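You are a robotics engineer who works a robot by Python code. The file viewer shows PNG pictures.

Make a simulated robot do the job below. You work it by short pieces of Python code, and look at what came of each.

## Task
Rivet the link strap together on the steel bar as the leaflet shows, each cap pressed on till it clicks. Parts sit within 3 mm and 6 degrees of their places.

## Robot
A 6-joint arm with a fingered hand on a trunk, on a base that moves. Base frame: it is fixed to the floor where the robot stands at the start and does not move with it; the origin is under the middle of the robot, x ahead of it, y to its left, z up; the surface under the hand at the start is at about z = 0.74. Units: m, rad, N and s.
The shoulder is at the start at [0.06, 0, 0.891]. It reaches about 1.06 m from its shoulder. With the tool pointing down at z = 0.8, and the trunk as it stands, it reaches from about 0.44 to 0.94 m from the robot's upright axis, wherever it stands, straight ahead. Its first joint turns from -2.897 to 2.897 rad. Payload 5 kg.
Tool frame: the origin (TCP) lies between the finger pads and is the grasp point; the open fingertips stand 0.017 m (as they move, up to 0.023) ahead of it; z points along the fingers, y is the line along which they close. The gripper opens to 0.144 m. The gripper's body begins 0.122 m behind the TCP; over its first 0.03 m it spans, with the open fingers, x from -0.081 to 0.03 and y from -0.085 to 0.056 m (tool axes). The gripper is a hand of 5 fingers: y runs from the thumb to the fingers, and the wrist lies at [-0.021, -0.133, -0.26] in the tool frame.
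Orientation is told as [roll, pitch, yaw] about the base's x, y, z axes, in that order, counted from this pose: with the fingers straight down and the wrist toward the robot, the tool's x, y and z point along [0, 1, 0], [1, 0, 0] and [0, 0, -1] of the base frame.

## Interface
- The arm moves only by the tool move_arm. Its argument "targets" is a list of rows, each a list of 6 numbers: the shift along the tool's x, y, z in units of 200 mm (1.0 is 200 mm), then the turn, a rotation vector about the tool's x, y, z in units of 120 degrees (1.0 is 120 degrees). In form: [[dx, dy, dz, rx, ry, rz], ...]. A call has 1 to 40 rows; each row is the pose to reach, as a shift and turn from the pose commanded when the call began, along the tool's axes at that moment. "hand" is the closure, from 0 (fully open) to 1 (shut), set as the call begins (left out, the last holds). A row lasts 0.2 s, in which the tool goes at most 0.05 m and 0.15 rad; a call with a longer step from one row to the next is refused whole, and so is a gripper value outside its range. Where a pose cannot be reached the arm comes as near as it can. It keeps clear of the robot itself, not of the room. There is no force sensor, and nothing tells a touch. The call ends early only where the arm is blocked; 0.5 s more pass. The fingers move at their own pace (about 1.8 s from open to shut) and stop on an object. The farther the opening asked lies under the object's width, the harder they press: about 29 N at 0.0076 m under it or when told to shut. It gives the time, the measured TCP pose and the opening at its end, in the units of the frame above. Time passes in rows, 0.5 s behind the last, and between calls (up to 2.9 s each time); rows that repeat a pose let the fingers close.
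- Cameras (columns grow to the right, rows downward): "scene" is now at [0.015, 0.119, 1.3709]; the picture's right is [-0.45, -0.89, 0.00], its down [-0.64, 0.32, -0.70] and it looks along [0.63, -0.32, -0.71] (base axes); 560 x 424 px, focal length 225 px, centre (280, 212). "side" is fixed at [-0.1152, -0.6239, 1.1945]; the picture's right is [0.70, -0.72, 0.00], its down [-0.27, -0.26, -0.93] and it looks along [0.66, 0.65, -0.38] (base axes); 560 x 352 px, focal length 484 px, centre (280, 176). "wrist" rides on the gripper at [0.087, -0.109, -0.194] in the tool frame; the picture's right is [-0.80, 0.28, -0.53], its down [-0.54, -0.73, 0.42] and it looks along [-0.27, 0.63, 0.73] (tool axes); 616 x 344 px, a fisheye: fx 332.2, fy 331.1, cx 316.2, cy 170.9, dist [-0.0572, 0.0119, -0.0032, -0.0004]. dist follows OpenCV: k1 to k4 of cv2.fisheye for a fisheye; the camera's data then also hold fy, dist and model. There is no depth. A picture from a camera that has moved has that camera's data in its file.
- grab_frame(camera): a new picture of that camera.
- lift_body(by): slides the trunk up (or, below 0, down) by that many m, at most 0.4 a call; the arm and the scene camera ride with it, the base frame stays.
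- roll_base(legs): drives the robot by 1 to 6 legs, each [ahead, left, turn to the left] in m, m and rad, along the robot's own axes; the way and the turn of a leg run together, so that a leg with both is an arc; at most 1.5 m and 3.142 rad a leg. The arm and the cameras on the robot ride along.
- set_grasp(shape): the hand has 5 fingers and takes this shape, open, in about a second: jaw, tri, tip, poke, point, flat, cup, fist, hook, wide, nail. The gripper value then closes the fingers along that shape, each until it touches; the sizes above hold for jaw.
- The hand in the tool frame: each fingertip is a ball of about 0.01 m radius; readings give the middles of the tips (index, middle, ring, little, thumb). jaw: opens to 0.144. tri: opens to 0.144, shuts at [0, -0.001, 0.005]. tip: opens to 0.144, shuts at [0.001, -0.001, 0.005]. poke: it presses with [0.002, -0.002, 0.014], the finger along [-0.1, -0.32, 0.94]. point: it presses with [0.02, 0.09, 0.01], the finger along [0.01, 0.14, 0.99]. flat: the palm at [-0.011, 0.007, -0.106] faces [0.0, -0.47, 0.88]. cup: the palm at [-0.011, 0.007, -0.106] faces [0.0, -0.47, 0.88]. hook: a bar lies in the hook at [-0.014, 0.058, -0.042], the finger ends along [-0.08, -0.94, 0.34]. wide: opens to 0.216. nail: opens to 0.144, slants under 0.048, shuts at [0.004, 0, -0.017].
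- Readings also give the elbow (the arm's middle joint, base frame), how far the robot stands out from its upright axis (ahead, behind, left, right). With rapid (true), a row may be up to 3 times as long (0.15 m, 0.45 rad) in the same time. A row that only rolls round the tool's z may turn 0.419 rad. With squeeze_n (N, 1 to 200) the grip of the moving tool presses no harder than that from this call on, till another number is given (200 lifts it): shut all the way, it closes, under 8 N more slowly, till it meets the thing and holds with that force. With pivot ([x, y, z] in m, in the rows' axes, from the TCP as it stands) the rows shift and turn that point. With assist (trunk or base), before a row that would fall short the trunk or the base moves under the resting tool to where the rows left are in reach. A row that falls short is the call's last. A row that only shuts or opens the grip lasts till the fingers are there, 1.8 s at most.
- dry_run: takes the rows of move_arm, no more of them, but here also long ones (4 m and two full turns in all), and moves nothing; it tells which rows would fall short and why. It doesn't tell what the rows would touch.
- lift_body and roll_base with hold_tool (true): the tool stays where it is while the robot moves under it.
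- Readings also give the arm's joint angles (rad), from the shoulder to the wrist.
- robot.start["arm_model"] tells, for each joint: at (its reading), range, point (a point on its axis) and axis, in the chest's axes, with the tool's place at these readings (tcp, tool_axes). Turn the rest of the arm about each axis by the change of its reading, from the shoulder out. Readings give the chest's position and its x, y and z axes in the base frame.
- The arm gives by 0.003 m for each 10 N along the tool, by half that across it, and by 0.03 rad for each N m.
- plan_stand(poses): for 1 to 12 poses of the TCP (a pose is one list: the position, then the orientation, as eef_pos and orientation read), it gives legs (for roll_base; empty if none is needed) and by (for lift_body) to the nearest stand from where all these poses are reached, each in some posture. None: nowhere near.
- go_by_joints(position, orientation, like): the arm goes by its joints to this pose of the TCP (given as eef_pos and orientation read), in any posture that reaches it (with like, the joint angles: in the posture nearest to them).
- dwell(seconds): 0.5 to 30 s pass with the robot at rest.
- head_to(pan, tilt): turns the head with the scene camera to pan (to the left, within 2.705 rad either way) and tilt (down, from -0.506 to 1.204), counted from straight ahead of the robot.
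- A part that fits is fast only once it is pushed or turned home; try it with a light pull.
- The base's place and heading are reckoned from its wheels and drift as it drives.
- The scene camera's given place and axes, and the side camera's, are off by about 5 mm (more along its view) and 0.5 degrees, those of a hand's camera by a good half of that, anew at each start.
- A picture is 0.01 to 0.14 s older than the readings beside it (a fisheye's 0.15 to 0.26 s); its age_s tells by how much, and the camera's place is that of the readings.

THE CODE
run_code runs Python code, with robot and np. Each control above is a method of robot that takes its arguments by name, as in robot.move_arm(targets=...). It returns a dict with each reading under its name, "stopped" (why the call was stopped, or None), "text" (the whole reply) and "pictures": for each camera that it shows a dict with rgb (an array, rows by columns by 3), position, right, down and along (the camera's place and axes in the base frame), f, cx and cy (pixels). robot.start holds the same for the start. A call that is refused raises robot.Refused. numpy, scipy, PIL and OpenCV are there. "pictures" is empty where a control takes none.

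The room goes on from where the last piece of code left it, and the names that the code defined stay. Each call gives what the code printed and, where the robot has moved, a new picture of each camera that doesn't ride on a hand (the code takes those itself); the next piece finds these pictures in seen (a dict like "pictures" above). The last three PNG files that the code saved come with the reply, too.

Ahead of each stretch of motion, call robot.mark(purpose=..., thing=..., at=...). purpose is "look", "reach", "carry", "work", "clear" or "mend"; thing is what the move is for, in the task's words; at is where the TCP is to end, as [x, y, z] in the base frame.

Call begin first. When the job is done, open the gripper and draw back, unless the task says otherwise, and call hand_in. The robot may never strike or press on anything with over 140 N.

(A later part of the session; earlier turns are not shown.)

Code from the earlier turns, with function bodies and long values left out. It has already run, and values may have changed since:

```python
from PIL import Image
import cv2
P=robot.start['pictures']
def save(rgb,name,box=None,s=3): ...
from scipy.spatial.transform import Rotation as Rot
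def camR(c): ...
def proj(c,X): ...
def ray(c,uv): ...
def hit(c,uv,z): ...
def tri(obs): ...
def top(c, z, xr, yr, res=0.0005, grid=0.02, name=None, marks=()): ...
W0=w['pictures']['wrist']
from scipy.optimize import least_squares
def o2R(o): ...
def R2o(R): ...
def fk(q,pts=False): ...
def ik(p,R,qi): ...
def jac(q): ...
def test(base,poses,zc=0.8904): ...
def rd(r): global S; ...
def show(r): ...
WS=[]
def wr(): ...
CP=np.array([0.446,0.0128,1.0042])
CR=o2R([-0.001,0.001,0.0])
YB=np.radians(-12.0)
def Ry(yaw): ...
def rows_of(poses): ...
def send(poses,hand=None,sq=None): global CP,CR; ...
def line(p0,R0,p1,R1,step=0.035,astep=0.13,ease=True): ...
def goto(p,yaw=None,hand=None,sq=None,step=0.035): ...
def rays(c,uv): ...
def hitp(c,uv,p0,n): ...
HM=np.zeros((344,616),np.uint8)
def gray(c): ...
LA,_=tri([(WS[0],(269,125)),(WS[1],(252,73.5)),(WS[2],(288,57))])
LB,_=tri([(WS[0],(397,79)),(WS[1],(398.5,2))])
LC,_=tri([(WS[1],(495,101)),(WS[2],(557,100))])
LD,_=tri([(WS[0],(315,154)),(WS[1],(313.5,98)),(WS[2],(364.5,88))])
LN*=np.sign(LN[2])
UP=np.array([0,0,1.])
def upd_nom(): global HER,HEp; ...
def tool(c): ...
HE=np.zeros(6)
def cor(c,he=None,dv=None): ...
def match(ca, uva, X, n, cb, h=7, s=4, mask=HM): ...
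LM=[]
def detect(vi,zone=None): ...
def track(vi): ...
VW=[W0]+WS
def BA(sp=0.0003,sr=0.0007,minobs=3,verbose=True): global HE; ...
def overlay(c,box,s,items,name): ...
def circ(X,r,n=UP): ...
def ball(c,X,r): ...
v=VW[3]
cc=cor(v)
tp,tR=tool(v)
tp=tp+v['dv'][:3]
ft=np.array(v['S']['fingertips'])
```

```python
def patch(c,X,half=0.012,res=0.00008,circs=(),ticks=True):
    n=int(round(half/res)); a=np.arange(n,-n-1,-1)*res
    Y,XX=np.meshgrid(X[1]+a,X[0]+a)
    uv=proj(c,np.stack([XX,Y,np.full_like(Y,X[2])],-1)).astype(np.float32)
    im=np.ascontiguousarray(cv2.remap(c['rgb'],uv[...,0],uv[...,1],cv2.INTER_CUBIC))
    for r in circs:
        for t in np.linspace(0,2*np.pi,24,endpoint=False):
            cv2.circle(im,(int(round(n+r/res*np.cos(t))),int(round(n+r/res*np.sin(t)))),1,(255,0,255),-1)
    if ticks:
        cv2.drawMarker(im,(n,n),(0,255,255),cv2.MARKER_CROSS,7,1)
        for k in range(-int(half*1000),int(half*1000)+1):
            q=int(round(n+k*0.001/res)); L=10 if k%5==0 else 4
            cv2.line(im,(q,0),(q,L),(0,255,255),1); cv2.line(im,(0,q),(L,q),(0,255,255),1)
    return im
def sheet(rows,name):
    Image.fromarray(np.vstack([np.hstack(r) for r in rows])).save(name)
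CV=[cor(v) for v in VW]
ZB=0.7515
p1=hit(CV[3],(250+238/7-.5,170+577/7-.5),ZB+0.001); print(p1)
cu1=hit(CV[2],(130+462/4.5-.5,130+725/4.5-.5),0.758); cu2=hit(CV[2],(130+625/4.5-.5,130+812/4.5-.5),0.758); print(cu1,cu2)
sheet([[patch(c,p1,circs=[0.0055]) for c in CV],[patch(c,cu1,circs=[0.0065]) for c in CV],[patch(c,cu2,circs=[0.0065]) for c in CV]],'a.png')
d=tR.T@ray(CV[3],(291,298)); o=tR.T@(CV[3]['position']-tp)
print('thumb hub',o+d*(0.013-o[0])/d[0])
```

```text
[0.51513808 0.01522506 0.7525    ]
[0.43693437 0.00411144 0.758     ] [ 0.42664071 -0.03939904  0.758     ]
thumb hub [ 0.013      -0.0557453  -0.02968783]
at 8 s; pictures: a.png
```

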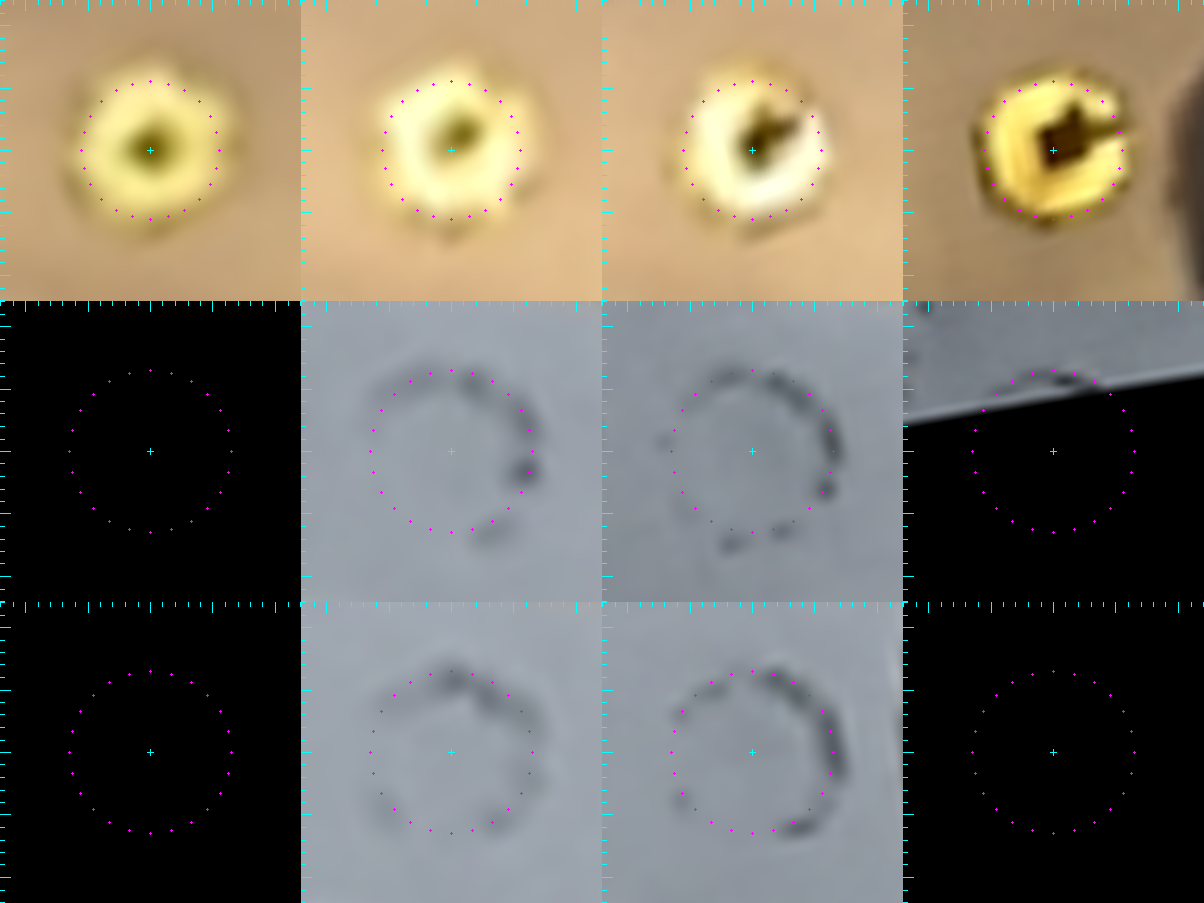

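```python
def look(fit=True):
    c=wr(); gray(c); VW.append(c)
    if fit: locate(len(VW)-1)
    return c
def locate(vi):
    # pose-only refinement against the landmarks
    v=VW[vi]; track(vi)
    L=[l for l in LM if vi in l['o'] and 'sd' in l and not l.get('dead')]
    if len(L)<8: print('few landmarks',len(L)); v['dv']=np.zeros(6); return
    X=np.array([l['X'] for l in L]); uv=np.array([l['o'][vi] for l in L])
    sig=np.r_[[0.0003]*3,[0.0007]*3]
    f=lambda d:np.r_[((proj(cor(v,None,d),X)-uv)/0.25).ravel(),d/sig]
    r=least_squares(f,np.zeros(6),loss='soft_l1',x_scale=1e-3); v['dv']=r.x
    print('view',vi,'n',len(L),'dv',np.round(r.x*1000,2),'med px',np.round(np.median(np.abs(r.fun[:-6]))*.25,2))
def toolc(v):
    d=v.get('dv',np.zeros(6)); c=cor(v,np.zeros(6),d); return tool(c)
def state(v=None):
    global BIAS
    v=v or VW[-1]; tp,tR=toolc(v); BIAS=tp-CP
    print('tool',np.round(tp*1000,2),'bias',np.round(BIAS*1000,2),'rot err mrad',np.round(Rot.from_matrix(tR@CR.T).as_rotvec()*1000,1))
    return tp,tR
state()
PIN=np.array([0.0037,-0.0003,0])
P1=np.array([0.5153,0.0151,0])
tgt=P1-CR@PIN; tgt[2]=0.7461+0.004
robot.mark(purpose='reach',thing='post 1',at=[float(tgt[0]),float(tgt[1]),0.746])
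r=goto(tgt-BIAS,step=0.02); print(r['fingertips'])
c=look(); tp,tR=state(); cc=cor(c); ft=np.array(r['fingertips'])
overlay(cc,(250,170,390,320),7,[(ball(cc,tp+tR@ft[0],0.01),(0,255,0)),(ball(cc,tp+tR@ft[4],0.01),(0,255,0)),(circ(P1+[0,0,ZB+.001],0.006),(255,0,255))],'a.png');
save(robot.grab_frame(camera='side')['pictures']['side']['rgb'],'b.png',(225,165,325,245),11)
```

```text
tool [516.05  12.24 789.15] bias [ 2.05  0.24 -0.85] rot err mrad [-3.9 -0.7  3.8]
t 9.0 cmd [0.5128 0.0112 0.751 ] meas-cmd mm [-0.4 -1.1  0.9] ori [-0.003, 0.001, -0.206] cmd [ 0.     0.    -0.209] w 0.0224  
[[0.0033, 0.0219, -0.0154], [-0.0117, -0.0066, -0.0673], [-0.0348, -0.0094, -0.0786], [-0.0513, -0.0113, -0.0878], [0.0027, -0.0232, -0.0178]]
view 4 n 20 dv [ 0.69 -0.32  2.27 -3.26 -5.73  0.89] med px 0.27
tool [513.48   9.97 754.62] bias [ 0.7  -1.21  3.67] rot err mrad [-5.4 -3.2  2.7]
at 9 s; pictures: scene, side, a.png, b.png
```

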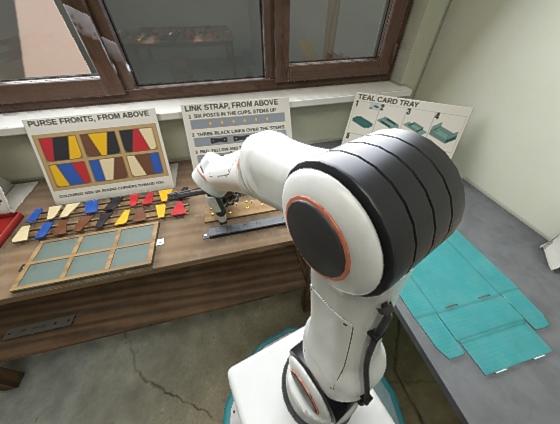

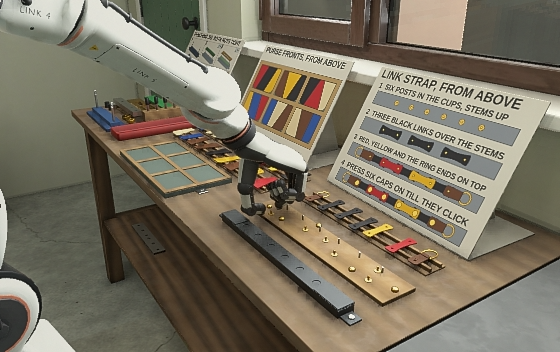

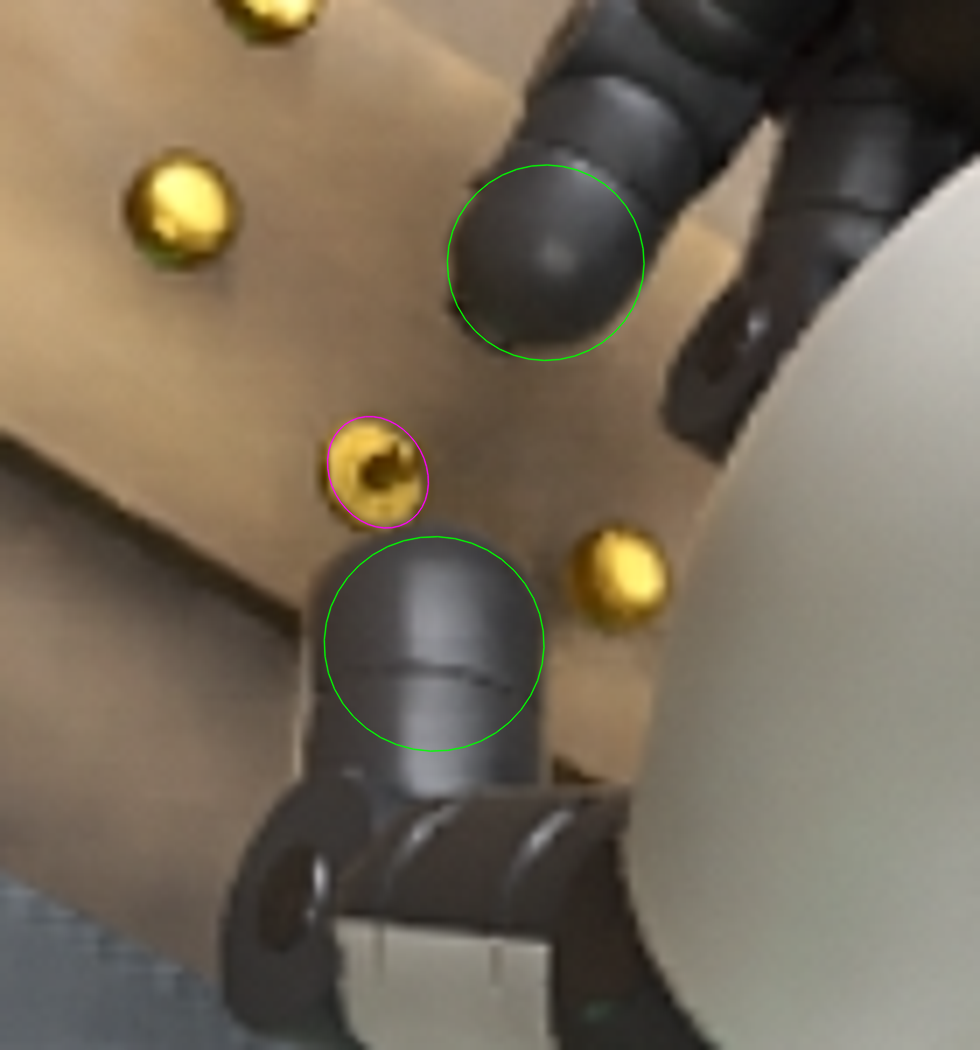

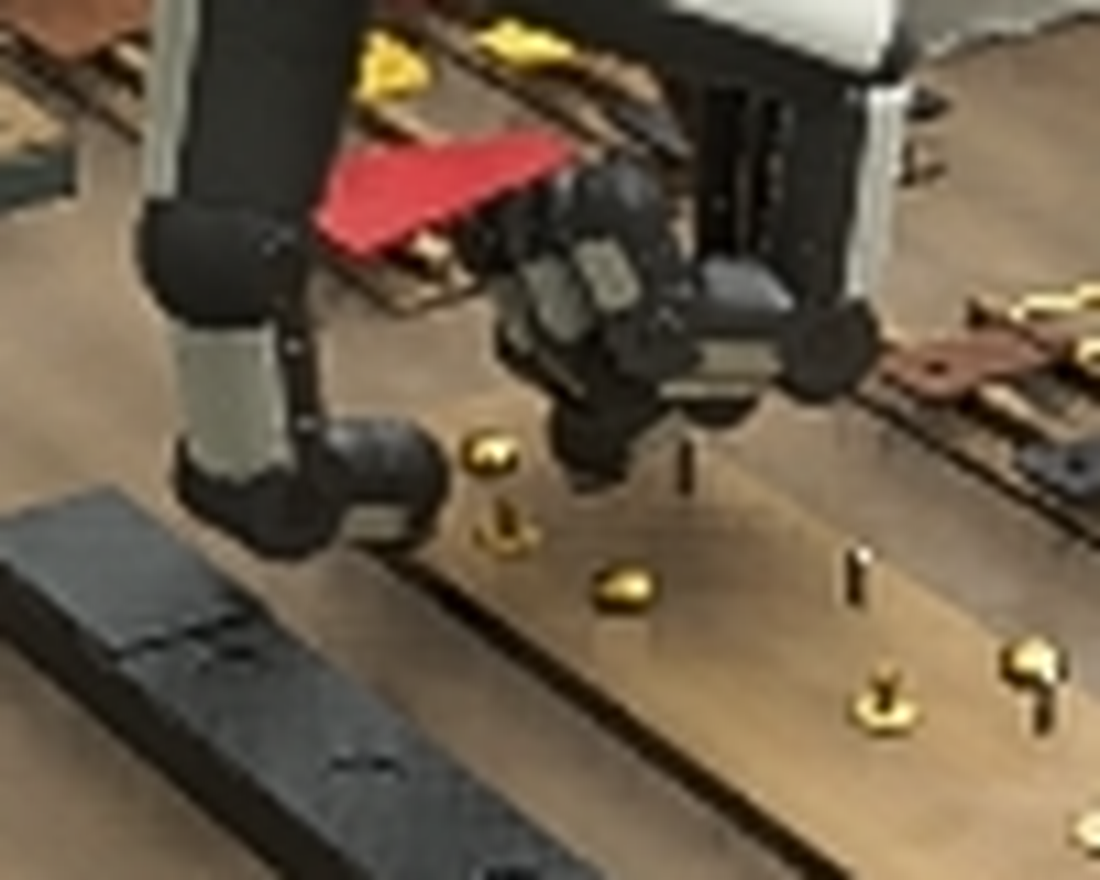

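```python
def drop_last():
    vi=len(VW)-1
    for l in LM: l['o'].pop(vi,None)
    VW.pop(); WS.pop()
old=VW[-1]; drop_last()
c=look(); print(old['position'],c['position']); tp,tR=state(); cc=cor(c); ft=np.array(r['fingertips'])
overlay(cc,(250,170,390,320),7,[(ball(cc,tp+tR@ft[0],0.01),(0,255,0)),(ball(cc,tp+tR@ft[4],0.01),(0,255,0)),(circ(P1+[0,0,ZB+.001],0.006),(255,0,255))],'a.png');
print('post in tool',tR.T@(P1+[0,0,ZB]-tp))
```

```text
view 4 n 20 dv [ 0.68 -0.32  2.25 -3.28 -5.77  0.91] med px 0.25
[0.4225 0.1185 0.9453] [0.4225 0.1185 0.9453]
tool [513.48   9.97 754.61] bias [ 0.71 -1.21  3.66] rot err mrad [-5.5 -3.2  2.7]
post in tool [0.00541064 0.00071006 0.00309095]
at 9 s; pictures: a.png
```

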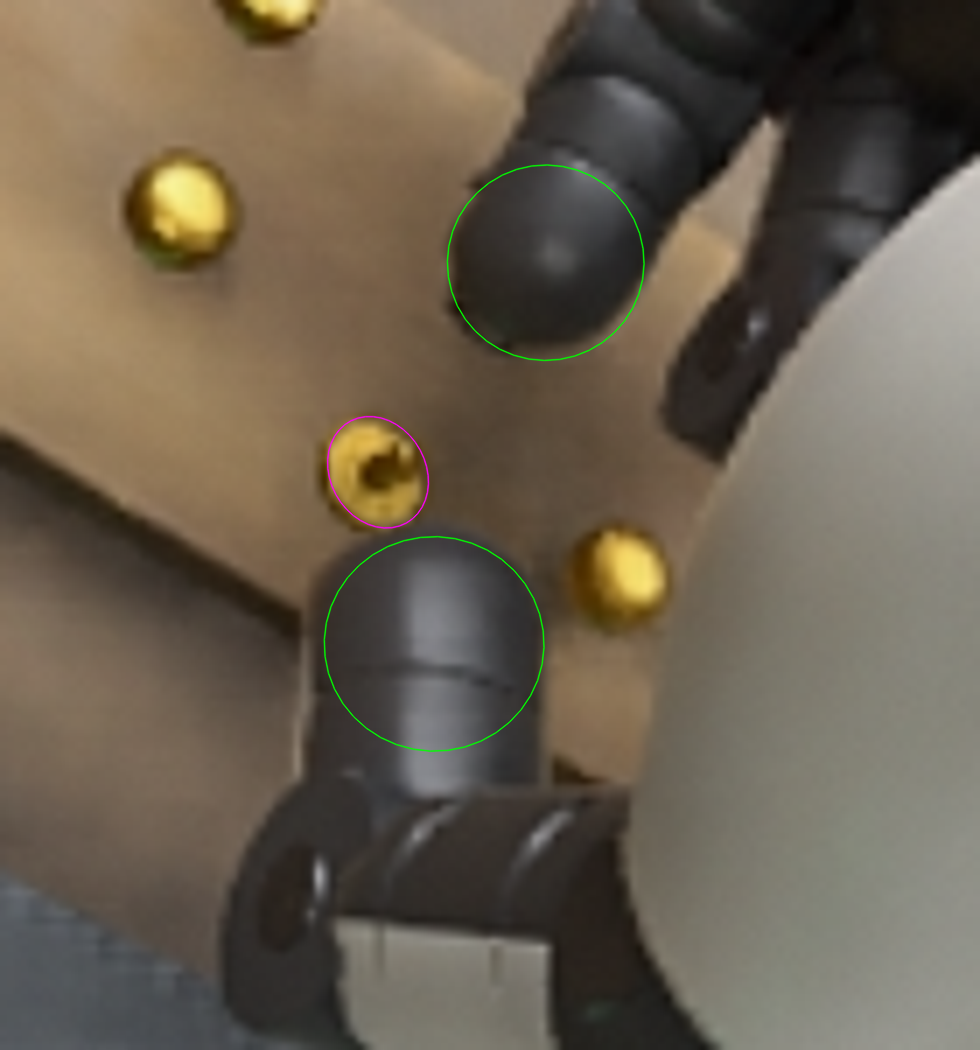

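```python
def untrack(vi):
    for l in LM:
        if l['ref']!=vi: l['o'].pop(vi,None)
untrack(4); track(4); detect(4)
for k in range(5): track(k)
BA(0.001,0.002)
for k in range(5): untrack(k); track(k)
BA(0.001,0.002)
for v in VW[1:]:
    S_=v['S']; a,Ra=tool(v); b,Rb=toolc(v)
    print('read',S_['eef_pos'],'cam',np.round(a,4),'fit',np.round(b,4),'cmd',np.round(S_.get('CP',np.zeros(3)),4), S_['orientation'],np.round(R2o(Ra),4),np.round(R2o(Rb),4))
    q=np.array(S_['joint angles']); p,R=fk(q); Rc=np.array(S_['chest axes']).T; print('    fk',np.round(Rc@p+S_['chest position'],4),np.round(R2o(Rc@R),4),S_['chest position'])
for l in sorted(LM,key=lambda l:l['X'][0]):
    if 'sd' in l and l['n'][2]==1 and l['X'][1]<0.11 and l['X'][0]<0.6: print(np.round(l['X']*1000,1),np.round(l['sd']*1000,1),list(l['o']))
```

```text
HE [-0.52 -0.22 -0.33  1.85  0.43  1.13] sd [2.23 2.19 2.27 3.59 3.31 4.38] 240
0 160 [ 2.29 -0.88  0.93  0.53  0.06 -2.42] med 0.135
1 178 [-0.41  0.01  0.33  0.16  0.73 -0.04] med 0.098
2 237 [-0.71 -0.37 -1.32 -0.02 -0.94 -0.75] med 0.053
3 209 [-0.01  0.55 -1.65 -0.53  1.45 -0.59] med 0.047
4 170 [ 1.04 -0.15  2.41 -1.95 -0.65  1.77] med 0.052
HE [-0.54 -0.18 -0.35  1.8   0.39  1.06] sd [2.23 2.19 2.27 3.59 3.31 4.39] 240
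0 156 [ 2.31 -0.94  0.96  0.55  0.1  -2.36] med 0.133
1 177 [-0.41 -0.01  0.32  0.14  0.71  0.05] med 0.096
2 237 [-0.71 -0.36 -1.32 -0.09 -0.94 -0.79] med 0.05
3 211 [-0.02  0.55 -1.66 -0.53  1.36 -0.61] med 0.046
4 173 [ 1.04 -0.14  2.42 -1.96 -0.68  1.73] med 0.054
read [0.4458, 0.0137, 1.0036] cam [0.4453 0.013  1.0034] fit [0.4447 0.013  1.0036] cmd [0. 0. 0.] [-0.002, 0.001, -0.001] [-0.0017  0.0004 -0.0023] [-0.0015  0.0011 -0.0022]
    fk [0.4443 0.0129 1.0041] [-0.0009  0.001  -0.0019] [-0.0905, -0.0391, 0.8412]
read [0.462, -0.005, 0.8895] cam [ 0.4616 -0.0048  0.8908] fit [ 0.461  -0.0052  0.8896] cmd [ 0.46  -0.005  0.89 ] [-0.003, -0.001, -0.206] [-3.700e-03  2.000e-04 -2.057e-01] [-0.0036 -0.0008 -0.2065]
    fk [ 0.4604 -0.0047  0.8908] [-0.0004 -0.001  -0.2067] [-0.0905, -0.0391, 0.8412]
read [0.5152, 0.0126, 0.7892] cam [0.5161 0.0121 0.7891] fit [0.5158 0.0125 0.7874] cmd [0.514 0.012 0.79 ] [-0.004, -0.001, -0.206] [-0.0036 -0.0018 -0.2056] [-0.0043 -0.0006 -0.2062]
    fk [0.5146 0.012  0.7898] [-0.0018 -0.0025 -0.2062] [-0.0902, -0.0391, 0.8412]
read [0.5124, 0.0101, 0.7519] cam [0.5116 0.0108 0.7515] fit [0.513  0.0105 0.7542] cmd [0.5128 0.0112 0.751 ] [-0.003, 0.001, -0.206] [-0.0027  0.002  -0.2076] [-0.0044  0.001  -0.2059]
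    fk [0.5107 0.0103 0.7517] [-0.0018 -0.0006 -0.2069] [-0.0902, -0.0391, 0.8412]
[445.5  97.8 741.9] [2.2 2.3 2.8] [3, 0, 2, 4]
[447.5  80.5 742.7] [2.2 2.3 2.7] [2, 0, 1, 3, 4]
[450.9  88.7 744.1] [2.2 2.2 2.7] [3, 0, 1, 2, 4]
[453.4  83.3 744.5] [2.2 2.2 2.6] [3, 0, 1, 2, 4]
[454.2  97.  744.1] [2.2 2.2 2.7] [3, 0, 1, 2, 4]
[456.5  90.1 744.4] [2.2 2.2 2.7] [3, 0, 1, 2, 4]
[458.8  96.  745. ] [2.2 2.2 2.8] [4, 0, 1, 2, 3]
[462.4  76.6 746.3] [2.3 2.3 4. ] [3, 0, 4]
[465.5  71.1 749.9] [2.3 2.3 3.5] [3, 0, 2, 4]
[466.7  92.9 742.2] [2.2 2.2 2.9] [3, 0, 2, 4]
[498.9  60.7 754.8] [2.3 2.2 3. ] [2, 1, 3, 4]
[503.1  40.  743.9] [2.3 2.3 2.7] [2, 0, 1, 3, 4]
[510.2 -12.1 699.5] [ 9.1  7.7 24.5] [2, 0, 1]
[510.8 -16.5 747.2] [2.3 2.3 2.8] [2, 0, 1]
[512.  77. 747.] [2.2 2.2 2.6] [3, 0, 1, 2, 4]
[521.5  74.6 746.9] [2.3 2.2 2.8] [3, 0, 1, 2, 4]
[536.5  38.  747.4] [2.2 2.2 2.5] [3, 0, 1, 2, 4]
[539.   44.  747.5] [2.2 2.2 2.5] [4, 0, 1, 2, 3]
[565.8  33.1 748.6] [2.3 2.2 2.5] [3, 0, 1, 2, 4]
[569.2  39.6 748.4] [2.3 2.2 2.5] [3, 0, 1, 2, 4]
[576.9  63.5 746.8] [2.3 2.2 2.6] [3, 0, 1, 2, 4]
at 9 s; pictures: none, as the robot has not moved
```

```python
print([v['age_s'] for v in VW])
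for i in range(5):
    c=look(); print(c['age_s'],c['position']); drop_last()
```

```text
[0.226, 0.212, 0.228, 0.217, 0.21]
view 5 n 157 dv [ 1.04 -0.17  2.45 -1.84 -0.62  1.75] med px 0.06
0.21 [0.4225 0.1185 0.9453]
view 5 n 155 dv [ 1.04 -0.17  2.45 -1.84 -0.62  1.75] med px 0.06
0.21 [0.4225 0.1185 0.9453]
view 5 n 156 dv [ 1.03 -0.18  2.42 -1.81 -0.71  1.77] med px 0.06
0.21 [0.4225 0.1185 0.9453]
view 5 n 155 dv [ 1.04 -0.18  2.45 -1.81 -0.62  1.78] med px 0.06
0.21 [0.4225 0.1185 0.9453]
view 5 n 156 dv [ 1.02 -0.16  2.43 -1.84 -0.71  1.74] med px 0.06
0.21 [0.4225 0.1185 0.9453]
at 9 s; pictures: none, as the robot has not moved
```

```python
r=rd(robot.dwell(seconds=0.5)); show(r); print(r['fingertips'])
c=look(); print(c['age_s'],c['position']); tp,tR=state(); cc=cor(c); ft=np.array(r['fingertips'])
overlay(cc,(250,170,390,320),7,[(ball(cc,tp+tR@ft[0],0.01),(0,255,0)),(ball(cc,tp+tR@ft[4],0.01),(0,255,0))],'a.png');
```

```text
t 9.5 pos [0.5125, 0.0098, 0.7516] ori [-0.004, -0.001, -0.206] w 0.0224 stopped None
[[0.0033, 0.0219, -0.0154], [-0.0117, -0.0066, -0.0673], [-0.0348, -0.0094, -0.0786], [-0.0513, -0.0113, -0.0878], [0.0027, -0.0232, -0.0178]]
view 5 n 166 dv [ 0.42  0.14 -1.33 -2.06 -1.49  0.83] med px 0.12
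0.221 [0.4225 0.1183 0.9449]
tool [512.53  10.39 750.21] bias [-0.25 -0.78 -0.74] rot err mrad [-4.6  0.4  2.8]
at 9 s; pictures: scene, side, a.png
```

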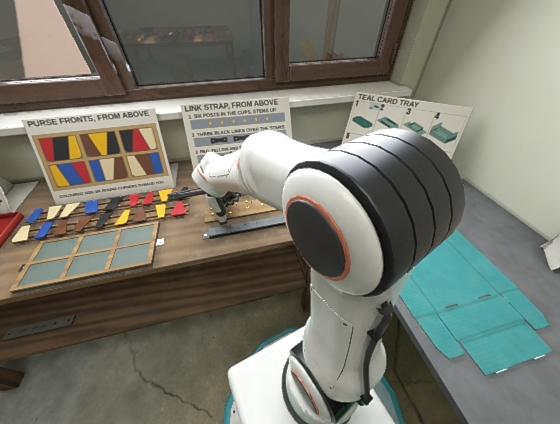

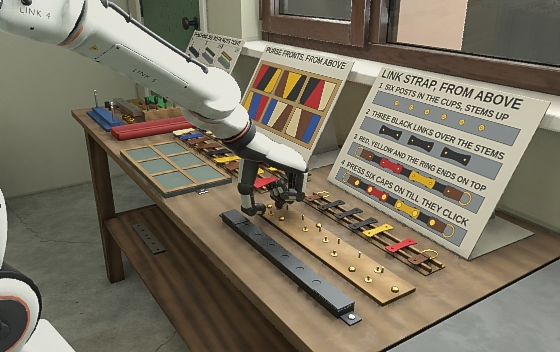

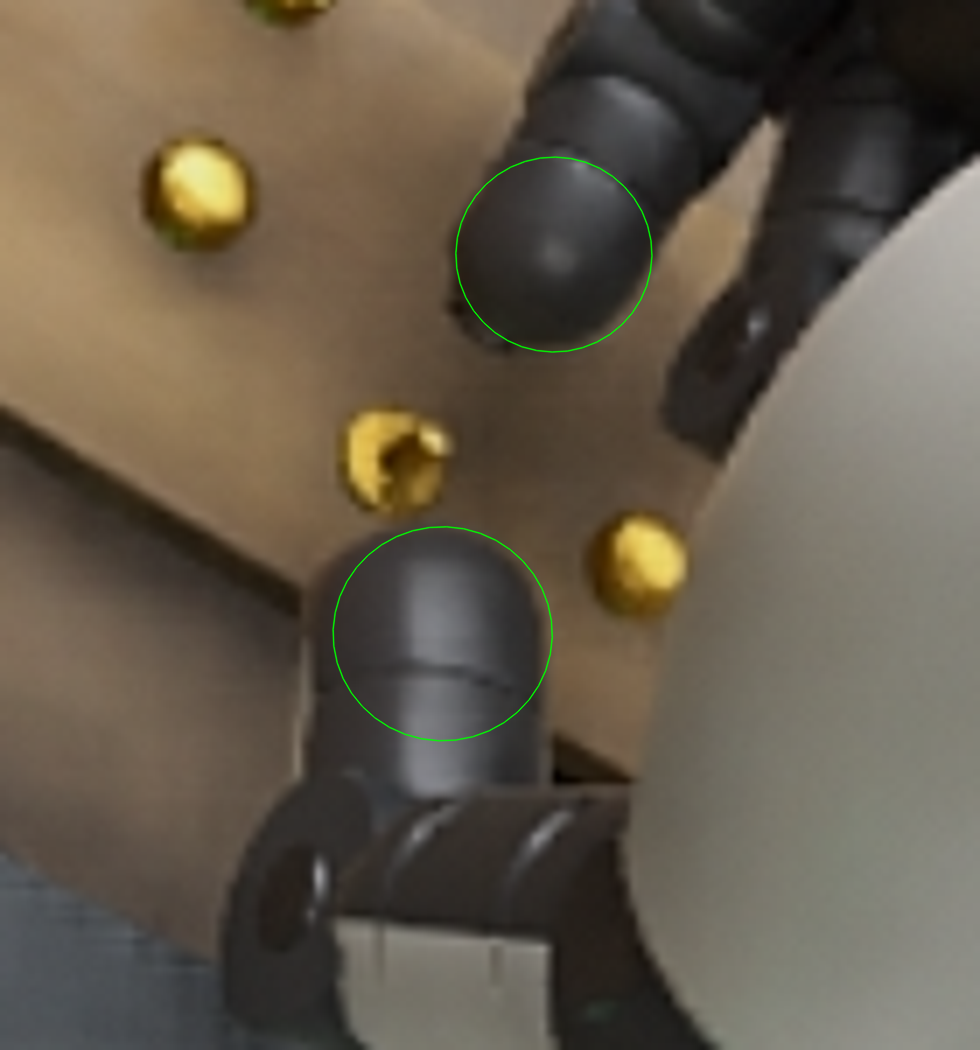

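```python
def BA(sp=0.0007,sr=0.0012,minobs=3,verbose=True,iters=6,last=8):
    global HE
    L=[l for l in LM if len(l['o'])>=minobs and not l.get('bad')]; nv=len(VW)
    ob=[[(i,l['o'][v]) for i,l in enumerate(L) if v in l['o']] for v in range(nv)]
    ob=[(np.array([a for a,b in o],int),np.array([b for a,b in o]).reshape(-1,2)) for o in ob]
    sig=np.tile(np.r_[[sp]*3,[sr]*3],(nv,1)); sig[0]=[.005,.005,.002,.002,.002,.005]
    for v in range(nv):
        if VW[v].get('loose'): sig[v]*=VW[v]['loose']
    hs=np.r_[[.002]*3,[.004]*3]
    x=np.r_[HE,np.concatenate([v.get('dv',np.zeros(6)) for v in VW]),np.concatenate([l['X'] for l in L])]
    n0=6+6*nv; nl=len(L)
    for it in range(iters):
        X=x[n0:].reshape(-1,3); A=np.zeros((n0,n0)); B=np.zeros((n0,nl,3)); D=np.tile(np.eye(3)/0.05**2,(nl,1,1)); ga=np.zeros(n0); gx=np.zeros((nl,3)); allr=[]
        pr=np.r_[hs,sig.ravel()]; A[np.arange(n0),np.arange(n0)]+=1/pr**2; ga+=x[:n0]/pr**2
        for (vi,Xt,uvt,sg) in HC:   # hand-fixed marks: ball centres seen in the picture
            def fh(he):
                c=cor(VW[vi],he,np.zeros(6)); a,Ra=tool(VW[vi]); return (proj(c,a+Ra@Xt)-uvt)/sg
            r=fh(x[:6]); Jh=np.stack([(fh(x[:6]+1e-6*e)-r)/1e-6 for e in np.eye(6)],-1); A[:6,:6]+=Jh.T@Jh; ga[:6]+=Jh.T@r
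        for v in range(nv):
            ii,uv=ob[v]
            if len(ii)==0: allr.append(np.zeros((0,2))); continue
            y=np.r_[x[:6],x[6+6*v:12+6*v]]
            f=lambda y,X:proj(cor(VW[v],y[:6],y[6:]),X)
            u=f(y,X[ii]); r=u-uv; allr.append(r)
            Jc=np.stack([(f(y+1e-6*e,X[ii])-u)/1e-6 for e in np.eye(12)],-1)
            Jx=np.stack([(f(y,X[ii]+1e-6*e)-u)/1e-6 for e in np.eye(3)],-1)
            w=1/0.2**2/(1+(r**2).sum(1)/0.25**2)
            ci=np.r_[np.arange(6),np.arange(6+6*v,12+6*v)]
            A[np.ix_(ci,ci)]+=np.einsum('n,nai,naj->ij',w,Jc,Jc); ga[ci]+=np.einsum('n,nai,na->i',w,Jc,r)
            B[np.ix_(ci,ii)]+=np.einsum('n,nai,naj->inj',w,Jc,Jx); D[ii]+=np.einsum('n,nai,naj->nij',w,Jx,Jx); gx[ii]+=np.einsum('n,nai,na->ni',w,Jx,r)
        Di=np.linalg.inv(D); BD=np.einsum('inj,njk->ink',B,Di).reshape(n0,-1); Bf=B.reshape(n0,-1)
        Sx=A-BD@Bf.T; da=-np.linalg.solve(Sx,ga-BD@gx.ravel())
        dx=-np.einsum('nij,nj->ni',Di,gx+(Bf.T@da).reshape(-1,3))
        x=x+np.r_[da,dx.ravel()]
    HE=x[:6]; C=np.linalg.inv(Sx)
    for v in range(nv): VW[v]['dv']=x[6+6*v:12+6*v]
    for i,l in enumerate(L): l['X']=x[n0+3*i:n0+3*i+3]; l['sd']=np.sqrt(np.diag(Di[i]))
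    print('HE',np.round(HE*1000,2),'sd',np.round(np.sqrt(np.diag(C)[:6])*1000,2),len(L))
    if verbose:
        for v in range(max(0,nv-last),nv): print(v,len(ob[v][0]),np.round(VW[v]['dv']*1000,2),'med',np.round(np.median(np.abs(allr[v])),3) if len(allr[v]) else '')
def px(box,s,x,y): return np.array([box[0]+(x+.5)/s-.5,box[1]+(y+.5)/s-.5])
BX=(250,170,390,320)
HC=[(5,np.array([0.0033,0.0219,-0.0154]),px(BX,7,548,256),1.0),(5,np.array([0.0027,-0.0232,-0.0178]),px(BX,7,427,641),1.0)]
VW[4]['loose']=10; VW[3]['loose']=2; VW[2]['loose']=2
BA()
def lmlist(f):
    for l in sorted(LM,key=lambda l:l['X'][0]):
        if 'sd' in l and l['n'][2]==1 and f(l['X']) and l['sd'][2]<0.002: print(np.round(l['X']*1000,1),np.round(l['sd']*1000,1),len(l['o']))
lmlist(lambda X:X[1]<0.11 and X[0]<0.6)
state(); CV=[cor(v) for v in VW]
for zz in (0.748,0.749,0.750): print([np.round(hit(CV[i],uv,zz)*1000,1) for i,uv in [(3,px(BX,7,238,577)),(5,px(BX,7,394,461))]])
```

```text
HE [ 0.41 -0.26  0.26  0.65  0.18  0.51] sd [0.71 0.81 1.6  2.79 2.6  3.45] 269
0 156 [ 1.54 -1.69  0.25  1.3  -0.02 -2.39] med 0.13
1 178 [-0.27 -0.11 -0.04  0.39  0.95 -0.23] med 0.093
2 247 [-0.52 -0.39 -0.85  0.69 -0.63 -0.94] med 0.051
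3 233 [-0.09  0.48 -0.29  0.26  2.   -0.73] med 0.042
4 198 [ 1.07 -0.13  4.1  -1.25  0.29  1.51] med 0.039
5 192 [ 0.38  0.12  0.26 -1.23 -1.02  0.75] med 0.055
[445.9  97.2 745.2] [0.2 0.1 1.4] 5
[448.   80.  746.1] [0.2 0.2 1.3] 5
[451.3  88.1 747.6] [0.2 0.2 1.3] 6
[453.7  82.8 748. ] [0.2 0.2 1.1] 6
[454.6  96.4 747.4] [0.2 0.2 1.4] 6
[456.9  89.5 747.7] [0.2 0.2 1.2] 6
[459.2  95.3 747.9] [0.3 0.2 1.6] 6
[467.   92.2 745.5] [0.3 0.2 1.6] 5
[503.1  39.9 747.2] [0.5 0.4 1.3] 5
[510.8 -16.3 750.2] [0.6 0.5 1.5] 3
[512.   76.4 749.9] [0.5 0.2 1.1] 6
[521.3  74.1 750.5] [0.6 0.3 1.6] 6
[536.2  37.8 750.8] [0.4 0.2 0.7] 6
[538.8  43.8 750.6] [0.4 0.2 0.7] 6
[565.2  33.  752. ] [0.4 0.2 0.6] 6
[568.7  39.4 751.7] [0.4 0.2 0.6] 6
[576.4  63.  750. ] [0.7 0.3 1.2] 6
tool [512.39  10.52 751.67] bias [-0.39 -0.65  0.72] rot err mrad [-3.8  0.9  2.7]
[array([515.6,  13.5, 748. ]), array([516.3,  13. , 748. ])]
[array([515.3,  14. , 749. ]), array([515.8,  13.5, 749. ])]
[array([514.9,  14.4, 750. ]), array([515.3,  14. , 750. ])]
at 9 s; pictures: none, as the robot has not moved
```

```python
def line(p0,R0,p1,R1,step=0.04,astep=0.14,hold=1):
    p0=np.asarray(p0,float);p1=np.asarray(p1,float)
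    rv=Rot.from_matrix(R0.T@R1).as_rotvec()
    n=max(np.linalg.norm(p1-p0)/step,np.linalg.norm(rv)/astep)
    n=max(int(np.ceil(n*1.3-1e-6)),1)
    out=[]
    for i in range(1,n+1):
        s=i/n; s=0.4*s+0.6*(3*s*s-2*s**3)
        out.append((p0+(p1-p0)*s,R0@Rot.from_rotvec(rv*s).as_matrix()))
    return out+[out[-1]]*hold
def goto(p,yaw=None,hand=None,sq=None,step=0.035,hold=1):
    R=CR if yaw is None else Ry(yaw)
    return send(line(CP,CR,p,R,step,hold=hold),hand,sq)
ZB=0.750
P1=np.array([0.5150,0.0143,0])
tgt=P1-CR@PIN; tgt[2]=0.7442
r=goto(tgt-BIAS,step=0.004); print(r['fingertips'])
c=look(); tp,tR=state(); cc=cor(c); ft=np.array(r['fingertips'])
def tips(c,extra=(),name='a.png',box=BX,s=7):
    tp,tR=toolc(c); cc=cor(c); ft=np.array(c['S']['fingertips'])
    return overlay(cc,box,s,[(ball(cc,tp+tR@ft[0],0.01),(0,255,0)),(ball(cc,tp+tR@ft[4],0.0107),(0,255,0))]+list(extra),name)
tips(c,[(circ(P1+[0,0,ZB+.001],0.006),(255,0,255))]);
def side(X,name='b.png',hw=50,s=10):
    c=robot.grab_frame(camera='side')['pictures']['side']; u=proj(c,np.array(X)).astype(int)
    save(c['rgb'],name,(u[0]-hw,u[1]-int(hw*.8),u[0]+hw,u[1]+int(hw*.6)),s); return c
side(tp);
```

```text
t 10.6 cmd [0.5149 0.0113 0.7435] meas-cmd mm [ 0.8 -0.6  2.9] ori [0.004, -0.007, -0.209] cmd [ 0.     0.    -0.209] w 0.0224  
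[[0.0042, 0.0207, -0.0169], [-0.0117, -0.0066, -0.0673], [-0.0348, -0.0094, -0.0786], [-0.0513, -0.0113, -0.0878], [0.0027, -0.0232, -0.0178]]
view 6 n 180 dv [ 0.03  0.24 -0.28 -3.98 -0.71  1.55] med px 0.08
tool [515.74  10.08 746.98] bias [ 0.83 -1.19  3.49] rot err mrad [-2.9 -6.3  1. ]
at 11 s; pictures: scene, side, a.png, b.png
```

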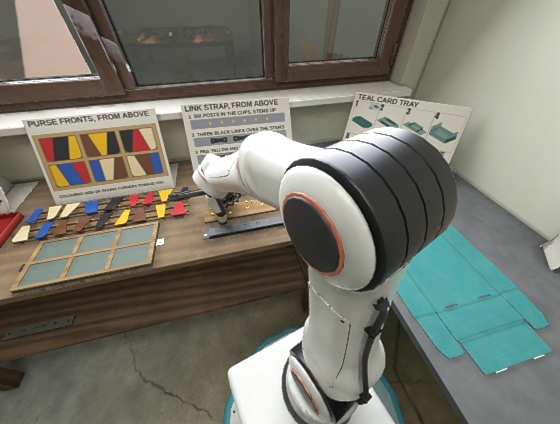

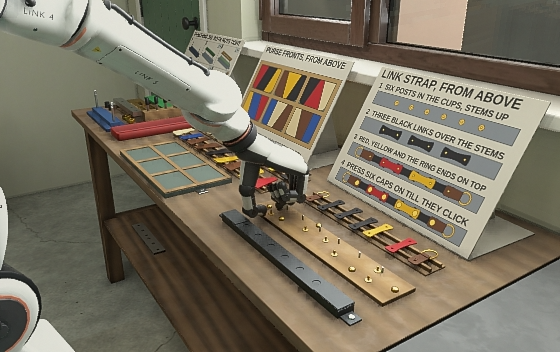

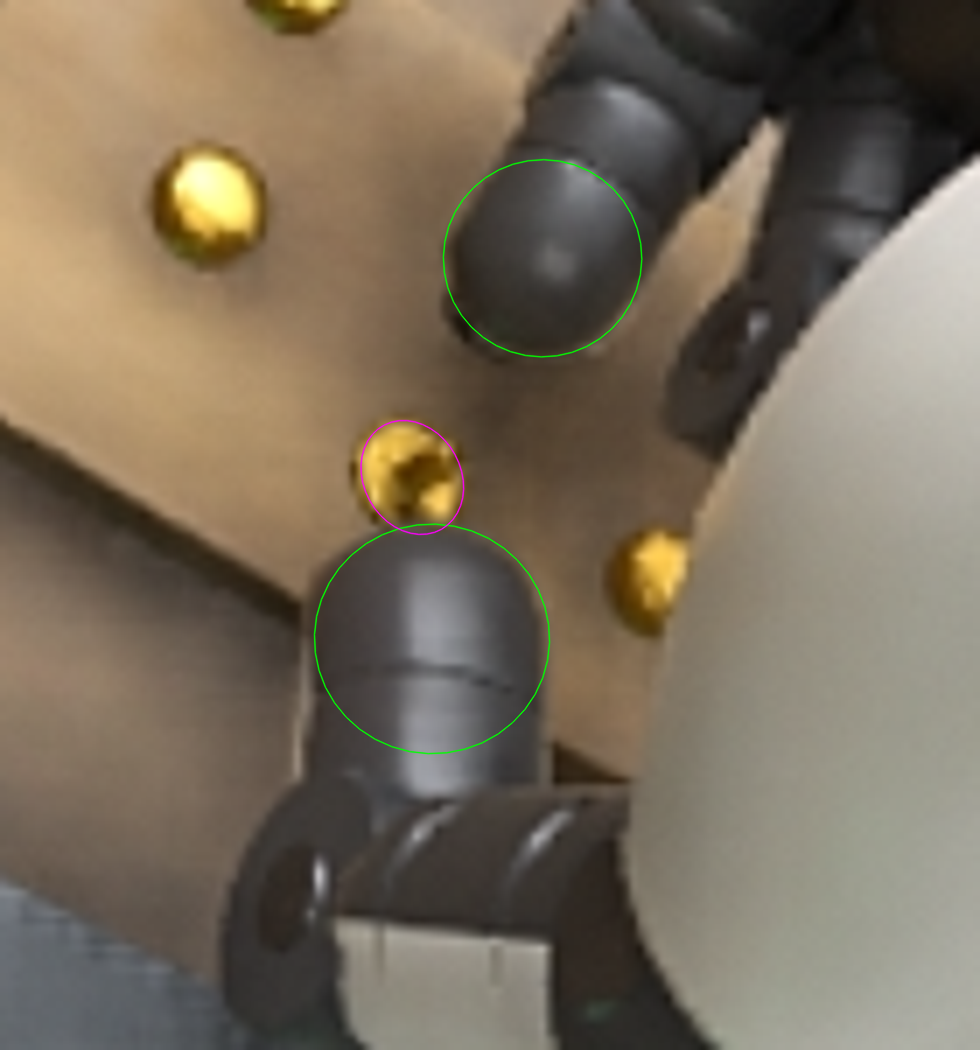

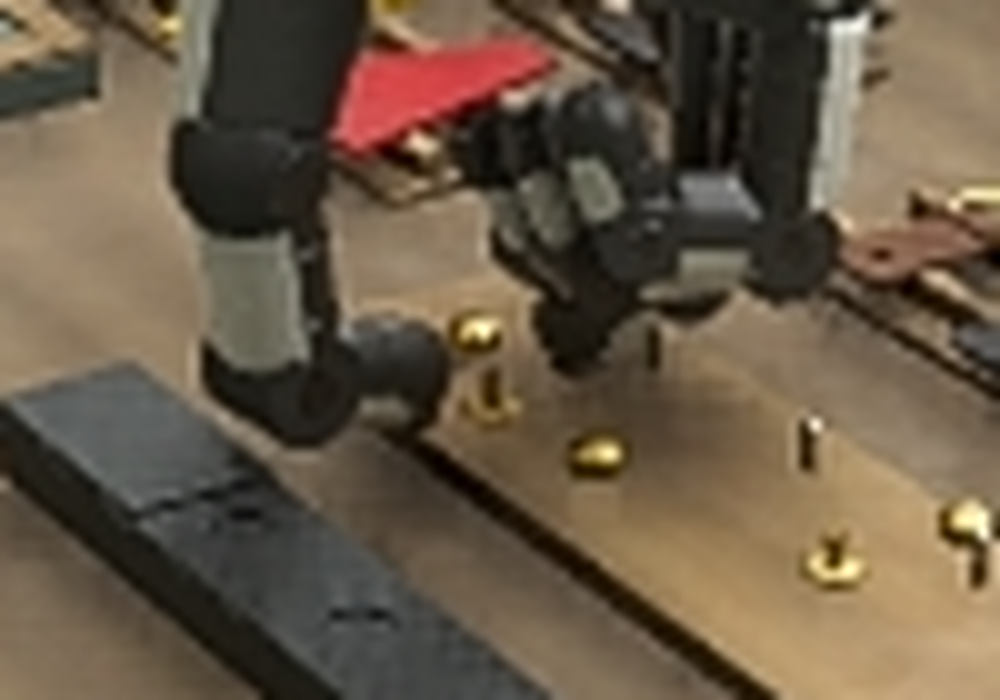

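```python
p=CP+[-0.0003,0.0003,0.0015]
r=send([(p,CR)]*7,hand=1.0,sq=5); print(r['fingertips'])
c=look(); tp,tR=state()
tips(c,[(circ(P1+[0,0,ZB+.001],0.006),(255,0,255))]); side(tp);
```

```text
t 12.4 cmd [0.5146 0.0116 0.745 ] meas-cmd mm [ 0.8 -0.1  1.7] ori [0.001, 0.003, -0.207] cmd [ 0.     0.    -0.209] w 0.0  
[[0.005, 0.0073, -0.0158], [-0.0126, -0.0058, -0.0727], [-0.0352, -0.0111, -0.0835], [-0.0506, -0.0117, -0.0921], [0.0041, -0.0129, -0.0187]]
view 7 n 182 dv [-0.44 -0.35  0.36 -1.1  -0.47  0.  ] med px 0.09
tool [515.45  10.99 745.78] bias [ 0.83 -0.58  0.79] rot err mrad [0.6 2.3 1.4]
at 12 s; pictures: scene, side, a.png, b.png
```

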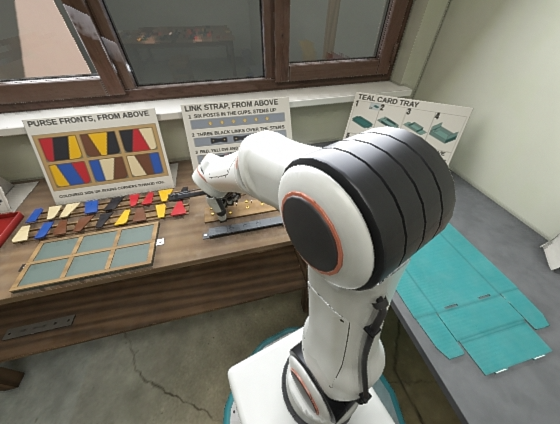

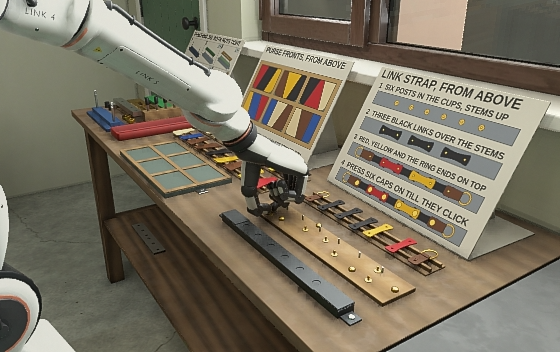

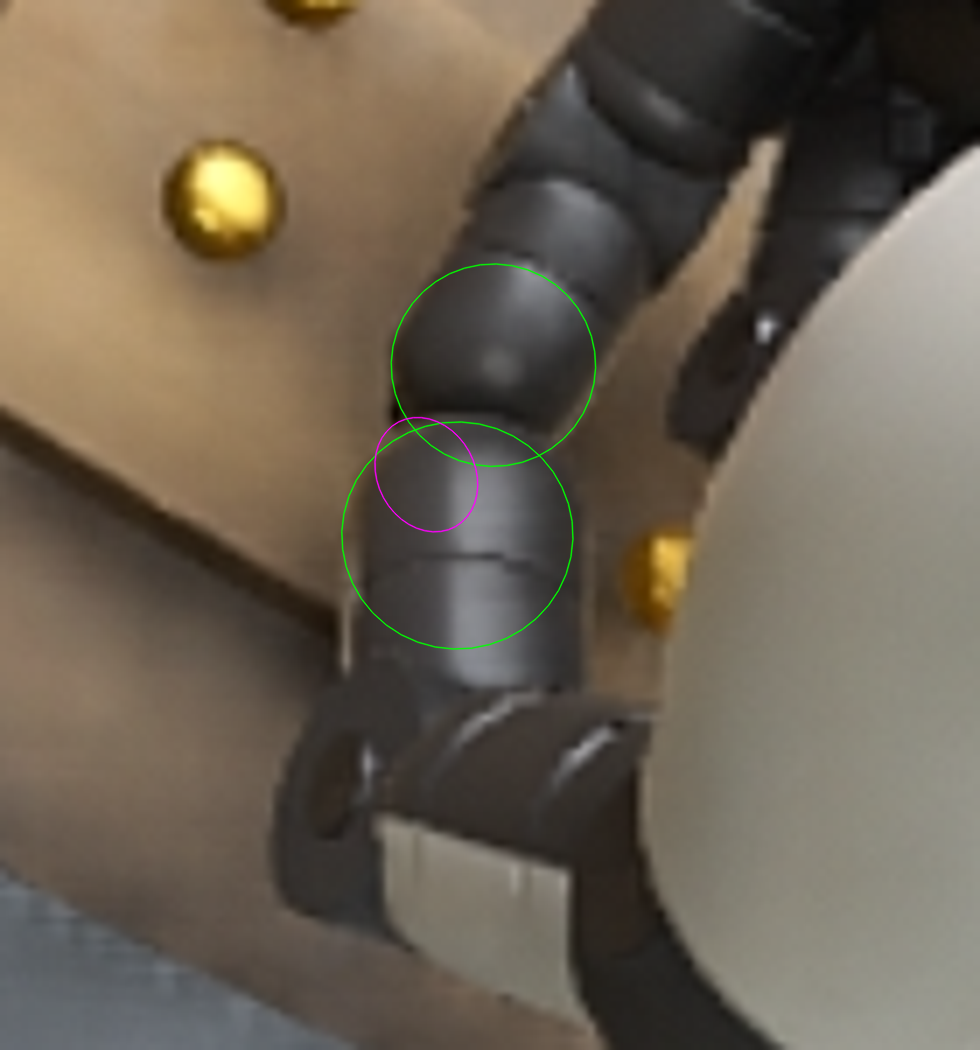

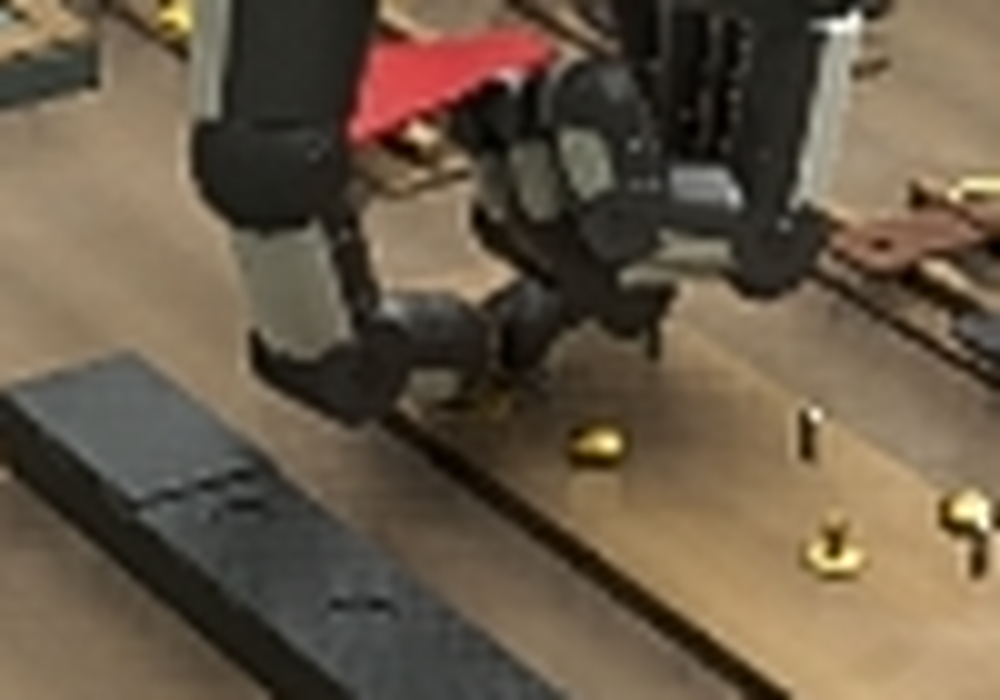

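```python
def avg(cam,n=6):
    cs=[robot.grab_frame(camera=cam)['pictures'][cam] for i in range(n)]
    c=dict(cs[0]); c['rgb']=np.clip(np.mean([x['rgb'] for x in cs],0)+.5,0,255).astype(np.uint8); return c
def gam(im,g=0.55): return (255*(im/255.)**g).astype(np.uint8)
SD0=P['side']
cs=avg('side')
bx=(250,192,295,228)
A=[np.array(Image.fromarray(gam(x['rgb'])).crop(bx).resize((45*15,36*15),Image.BICUBIC)) for x in (SD0,cs)]
sheet([A],'a.png')
cw=avg('wrist'); save(gam(cw['rgb'],0.45),'b.png',(285,200,350,270),14)
sc=avg('scene'); u=proj(sc,tp).astype(int); save(gam(sc['rgb']),'c.png',(u[0]-25,u[1]-25,u[0]+25,u[1]+15),18)
```

```text
at 12 s; pictures: a.png, b.png, c.png
```

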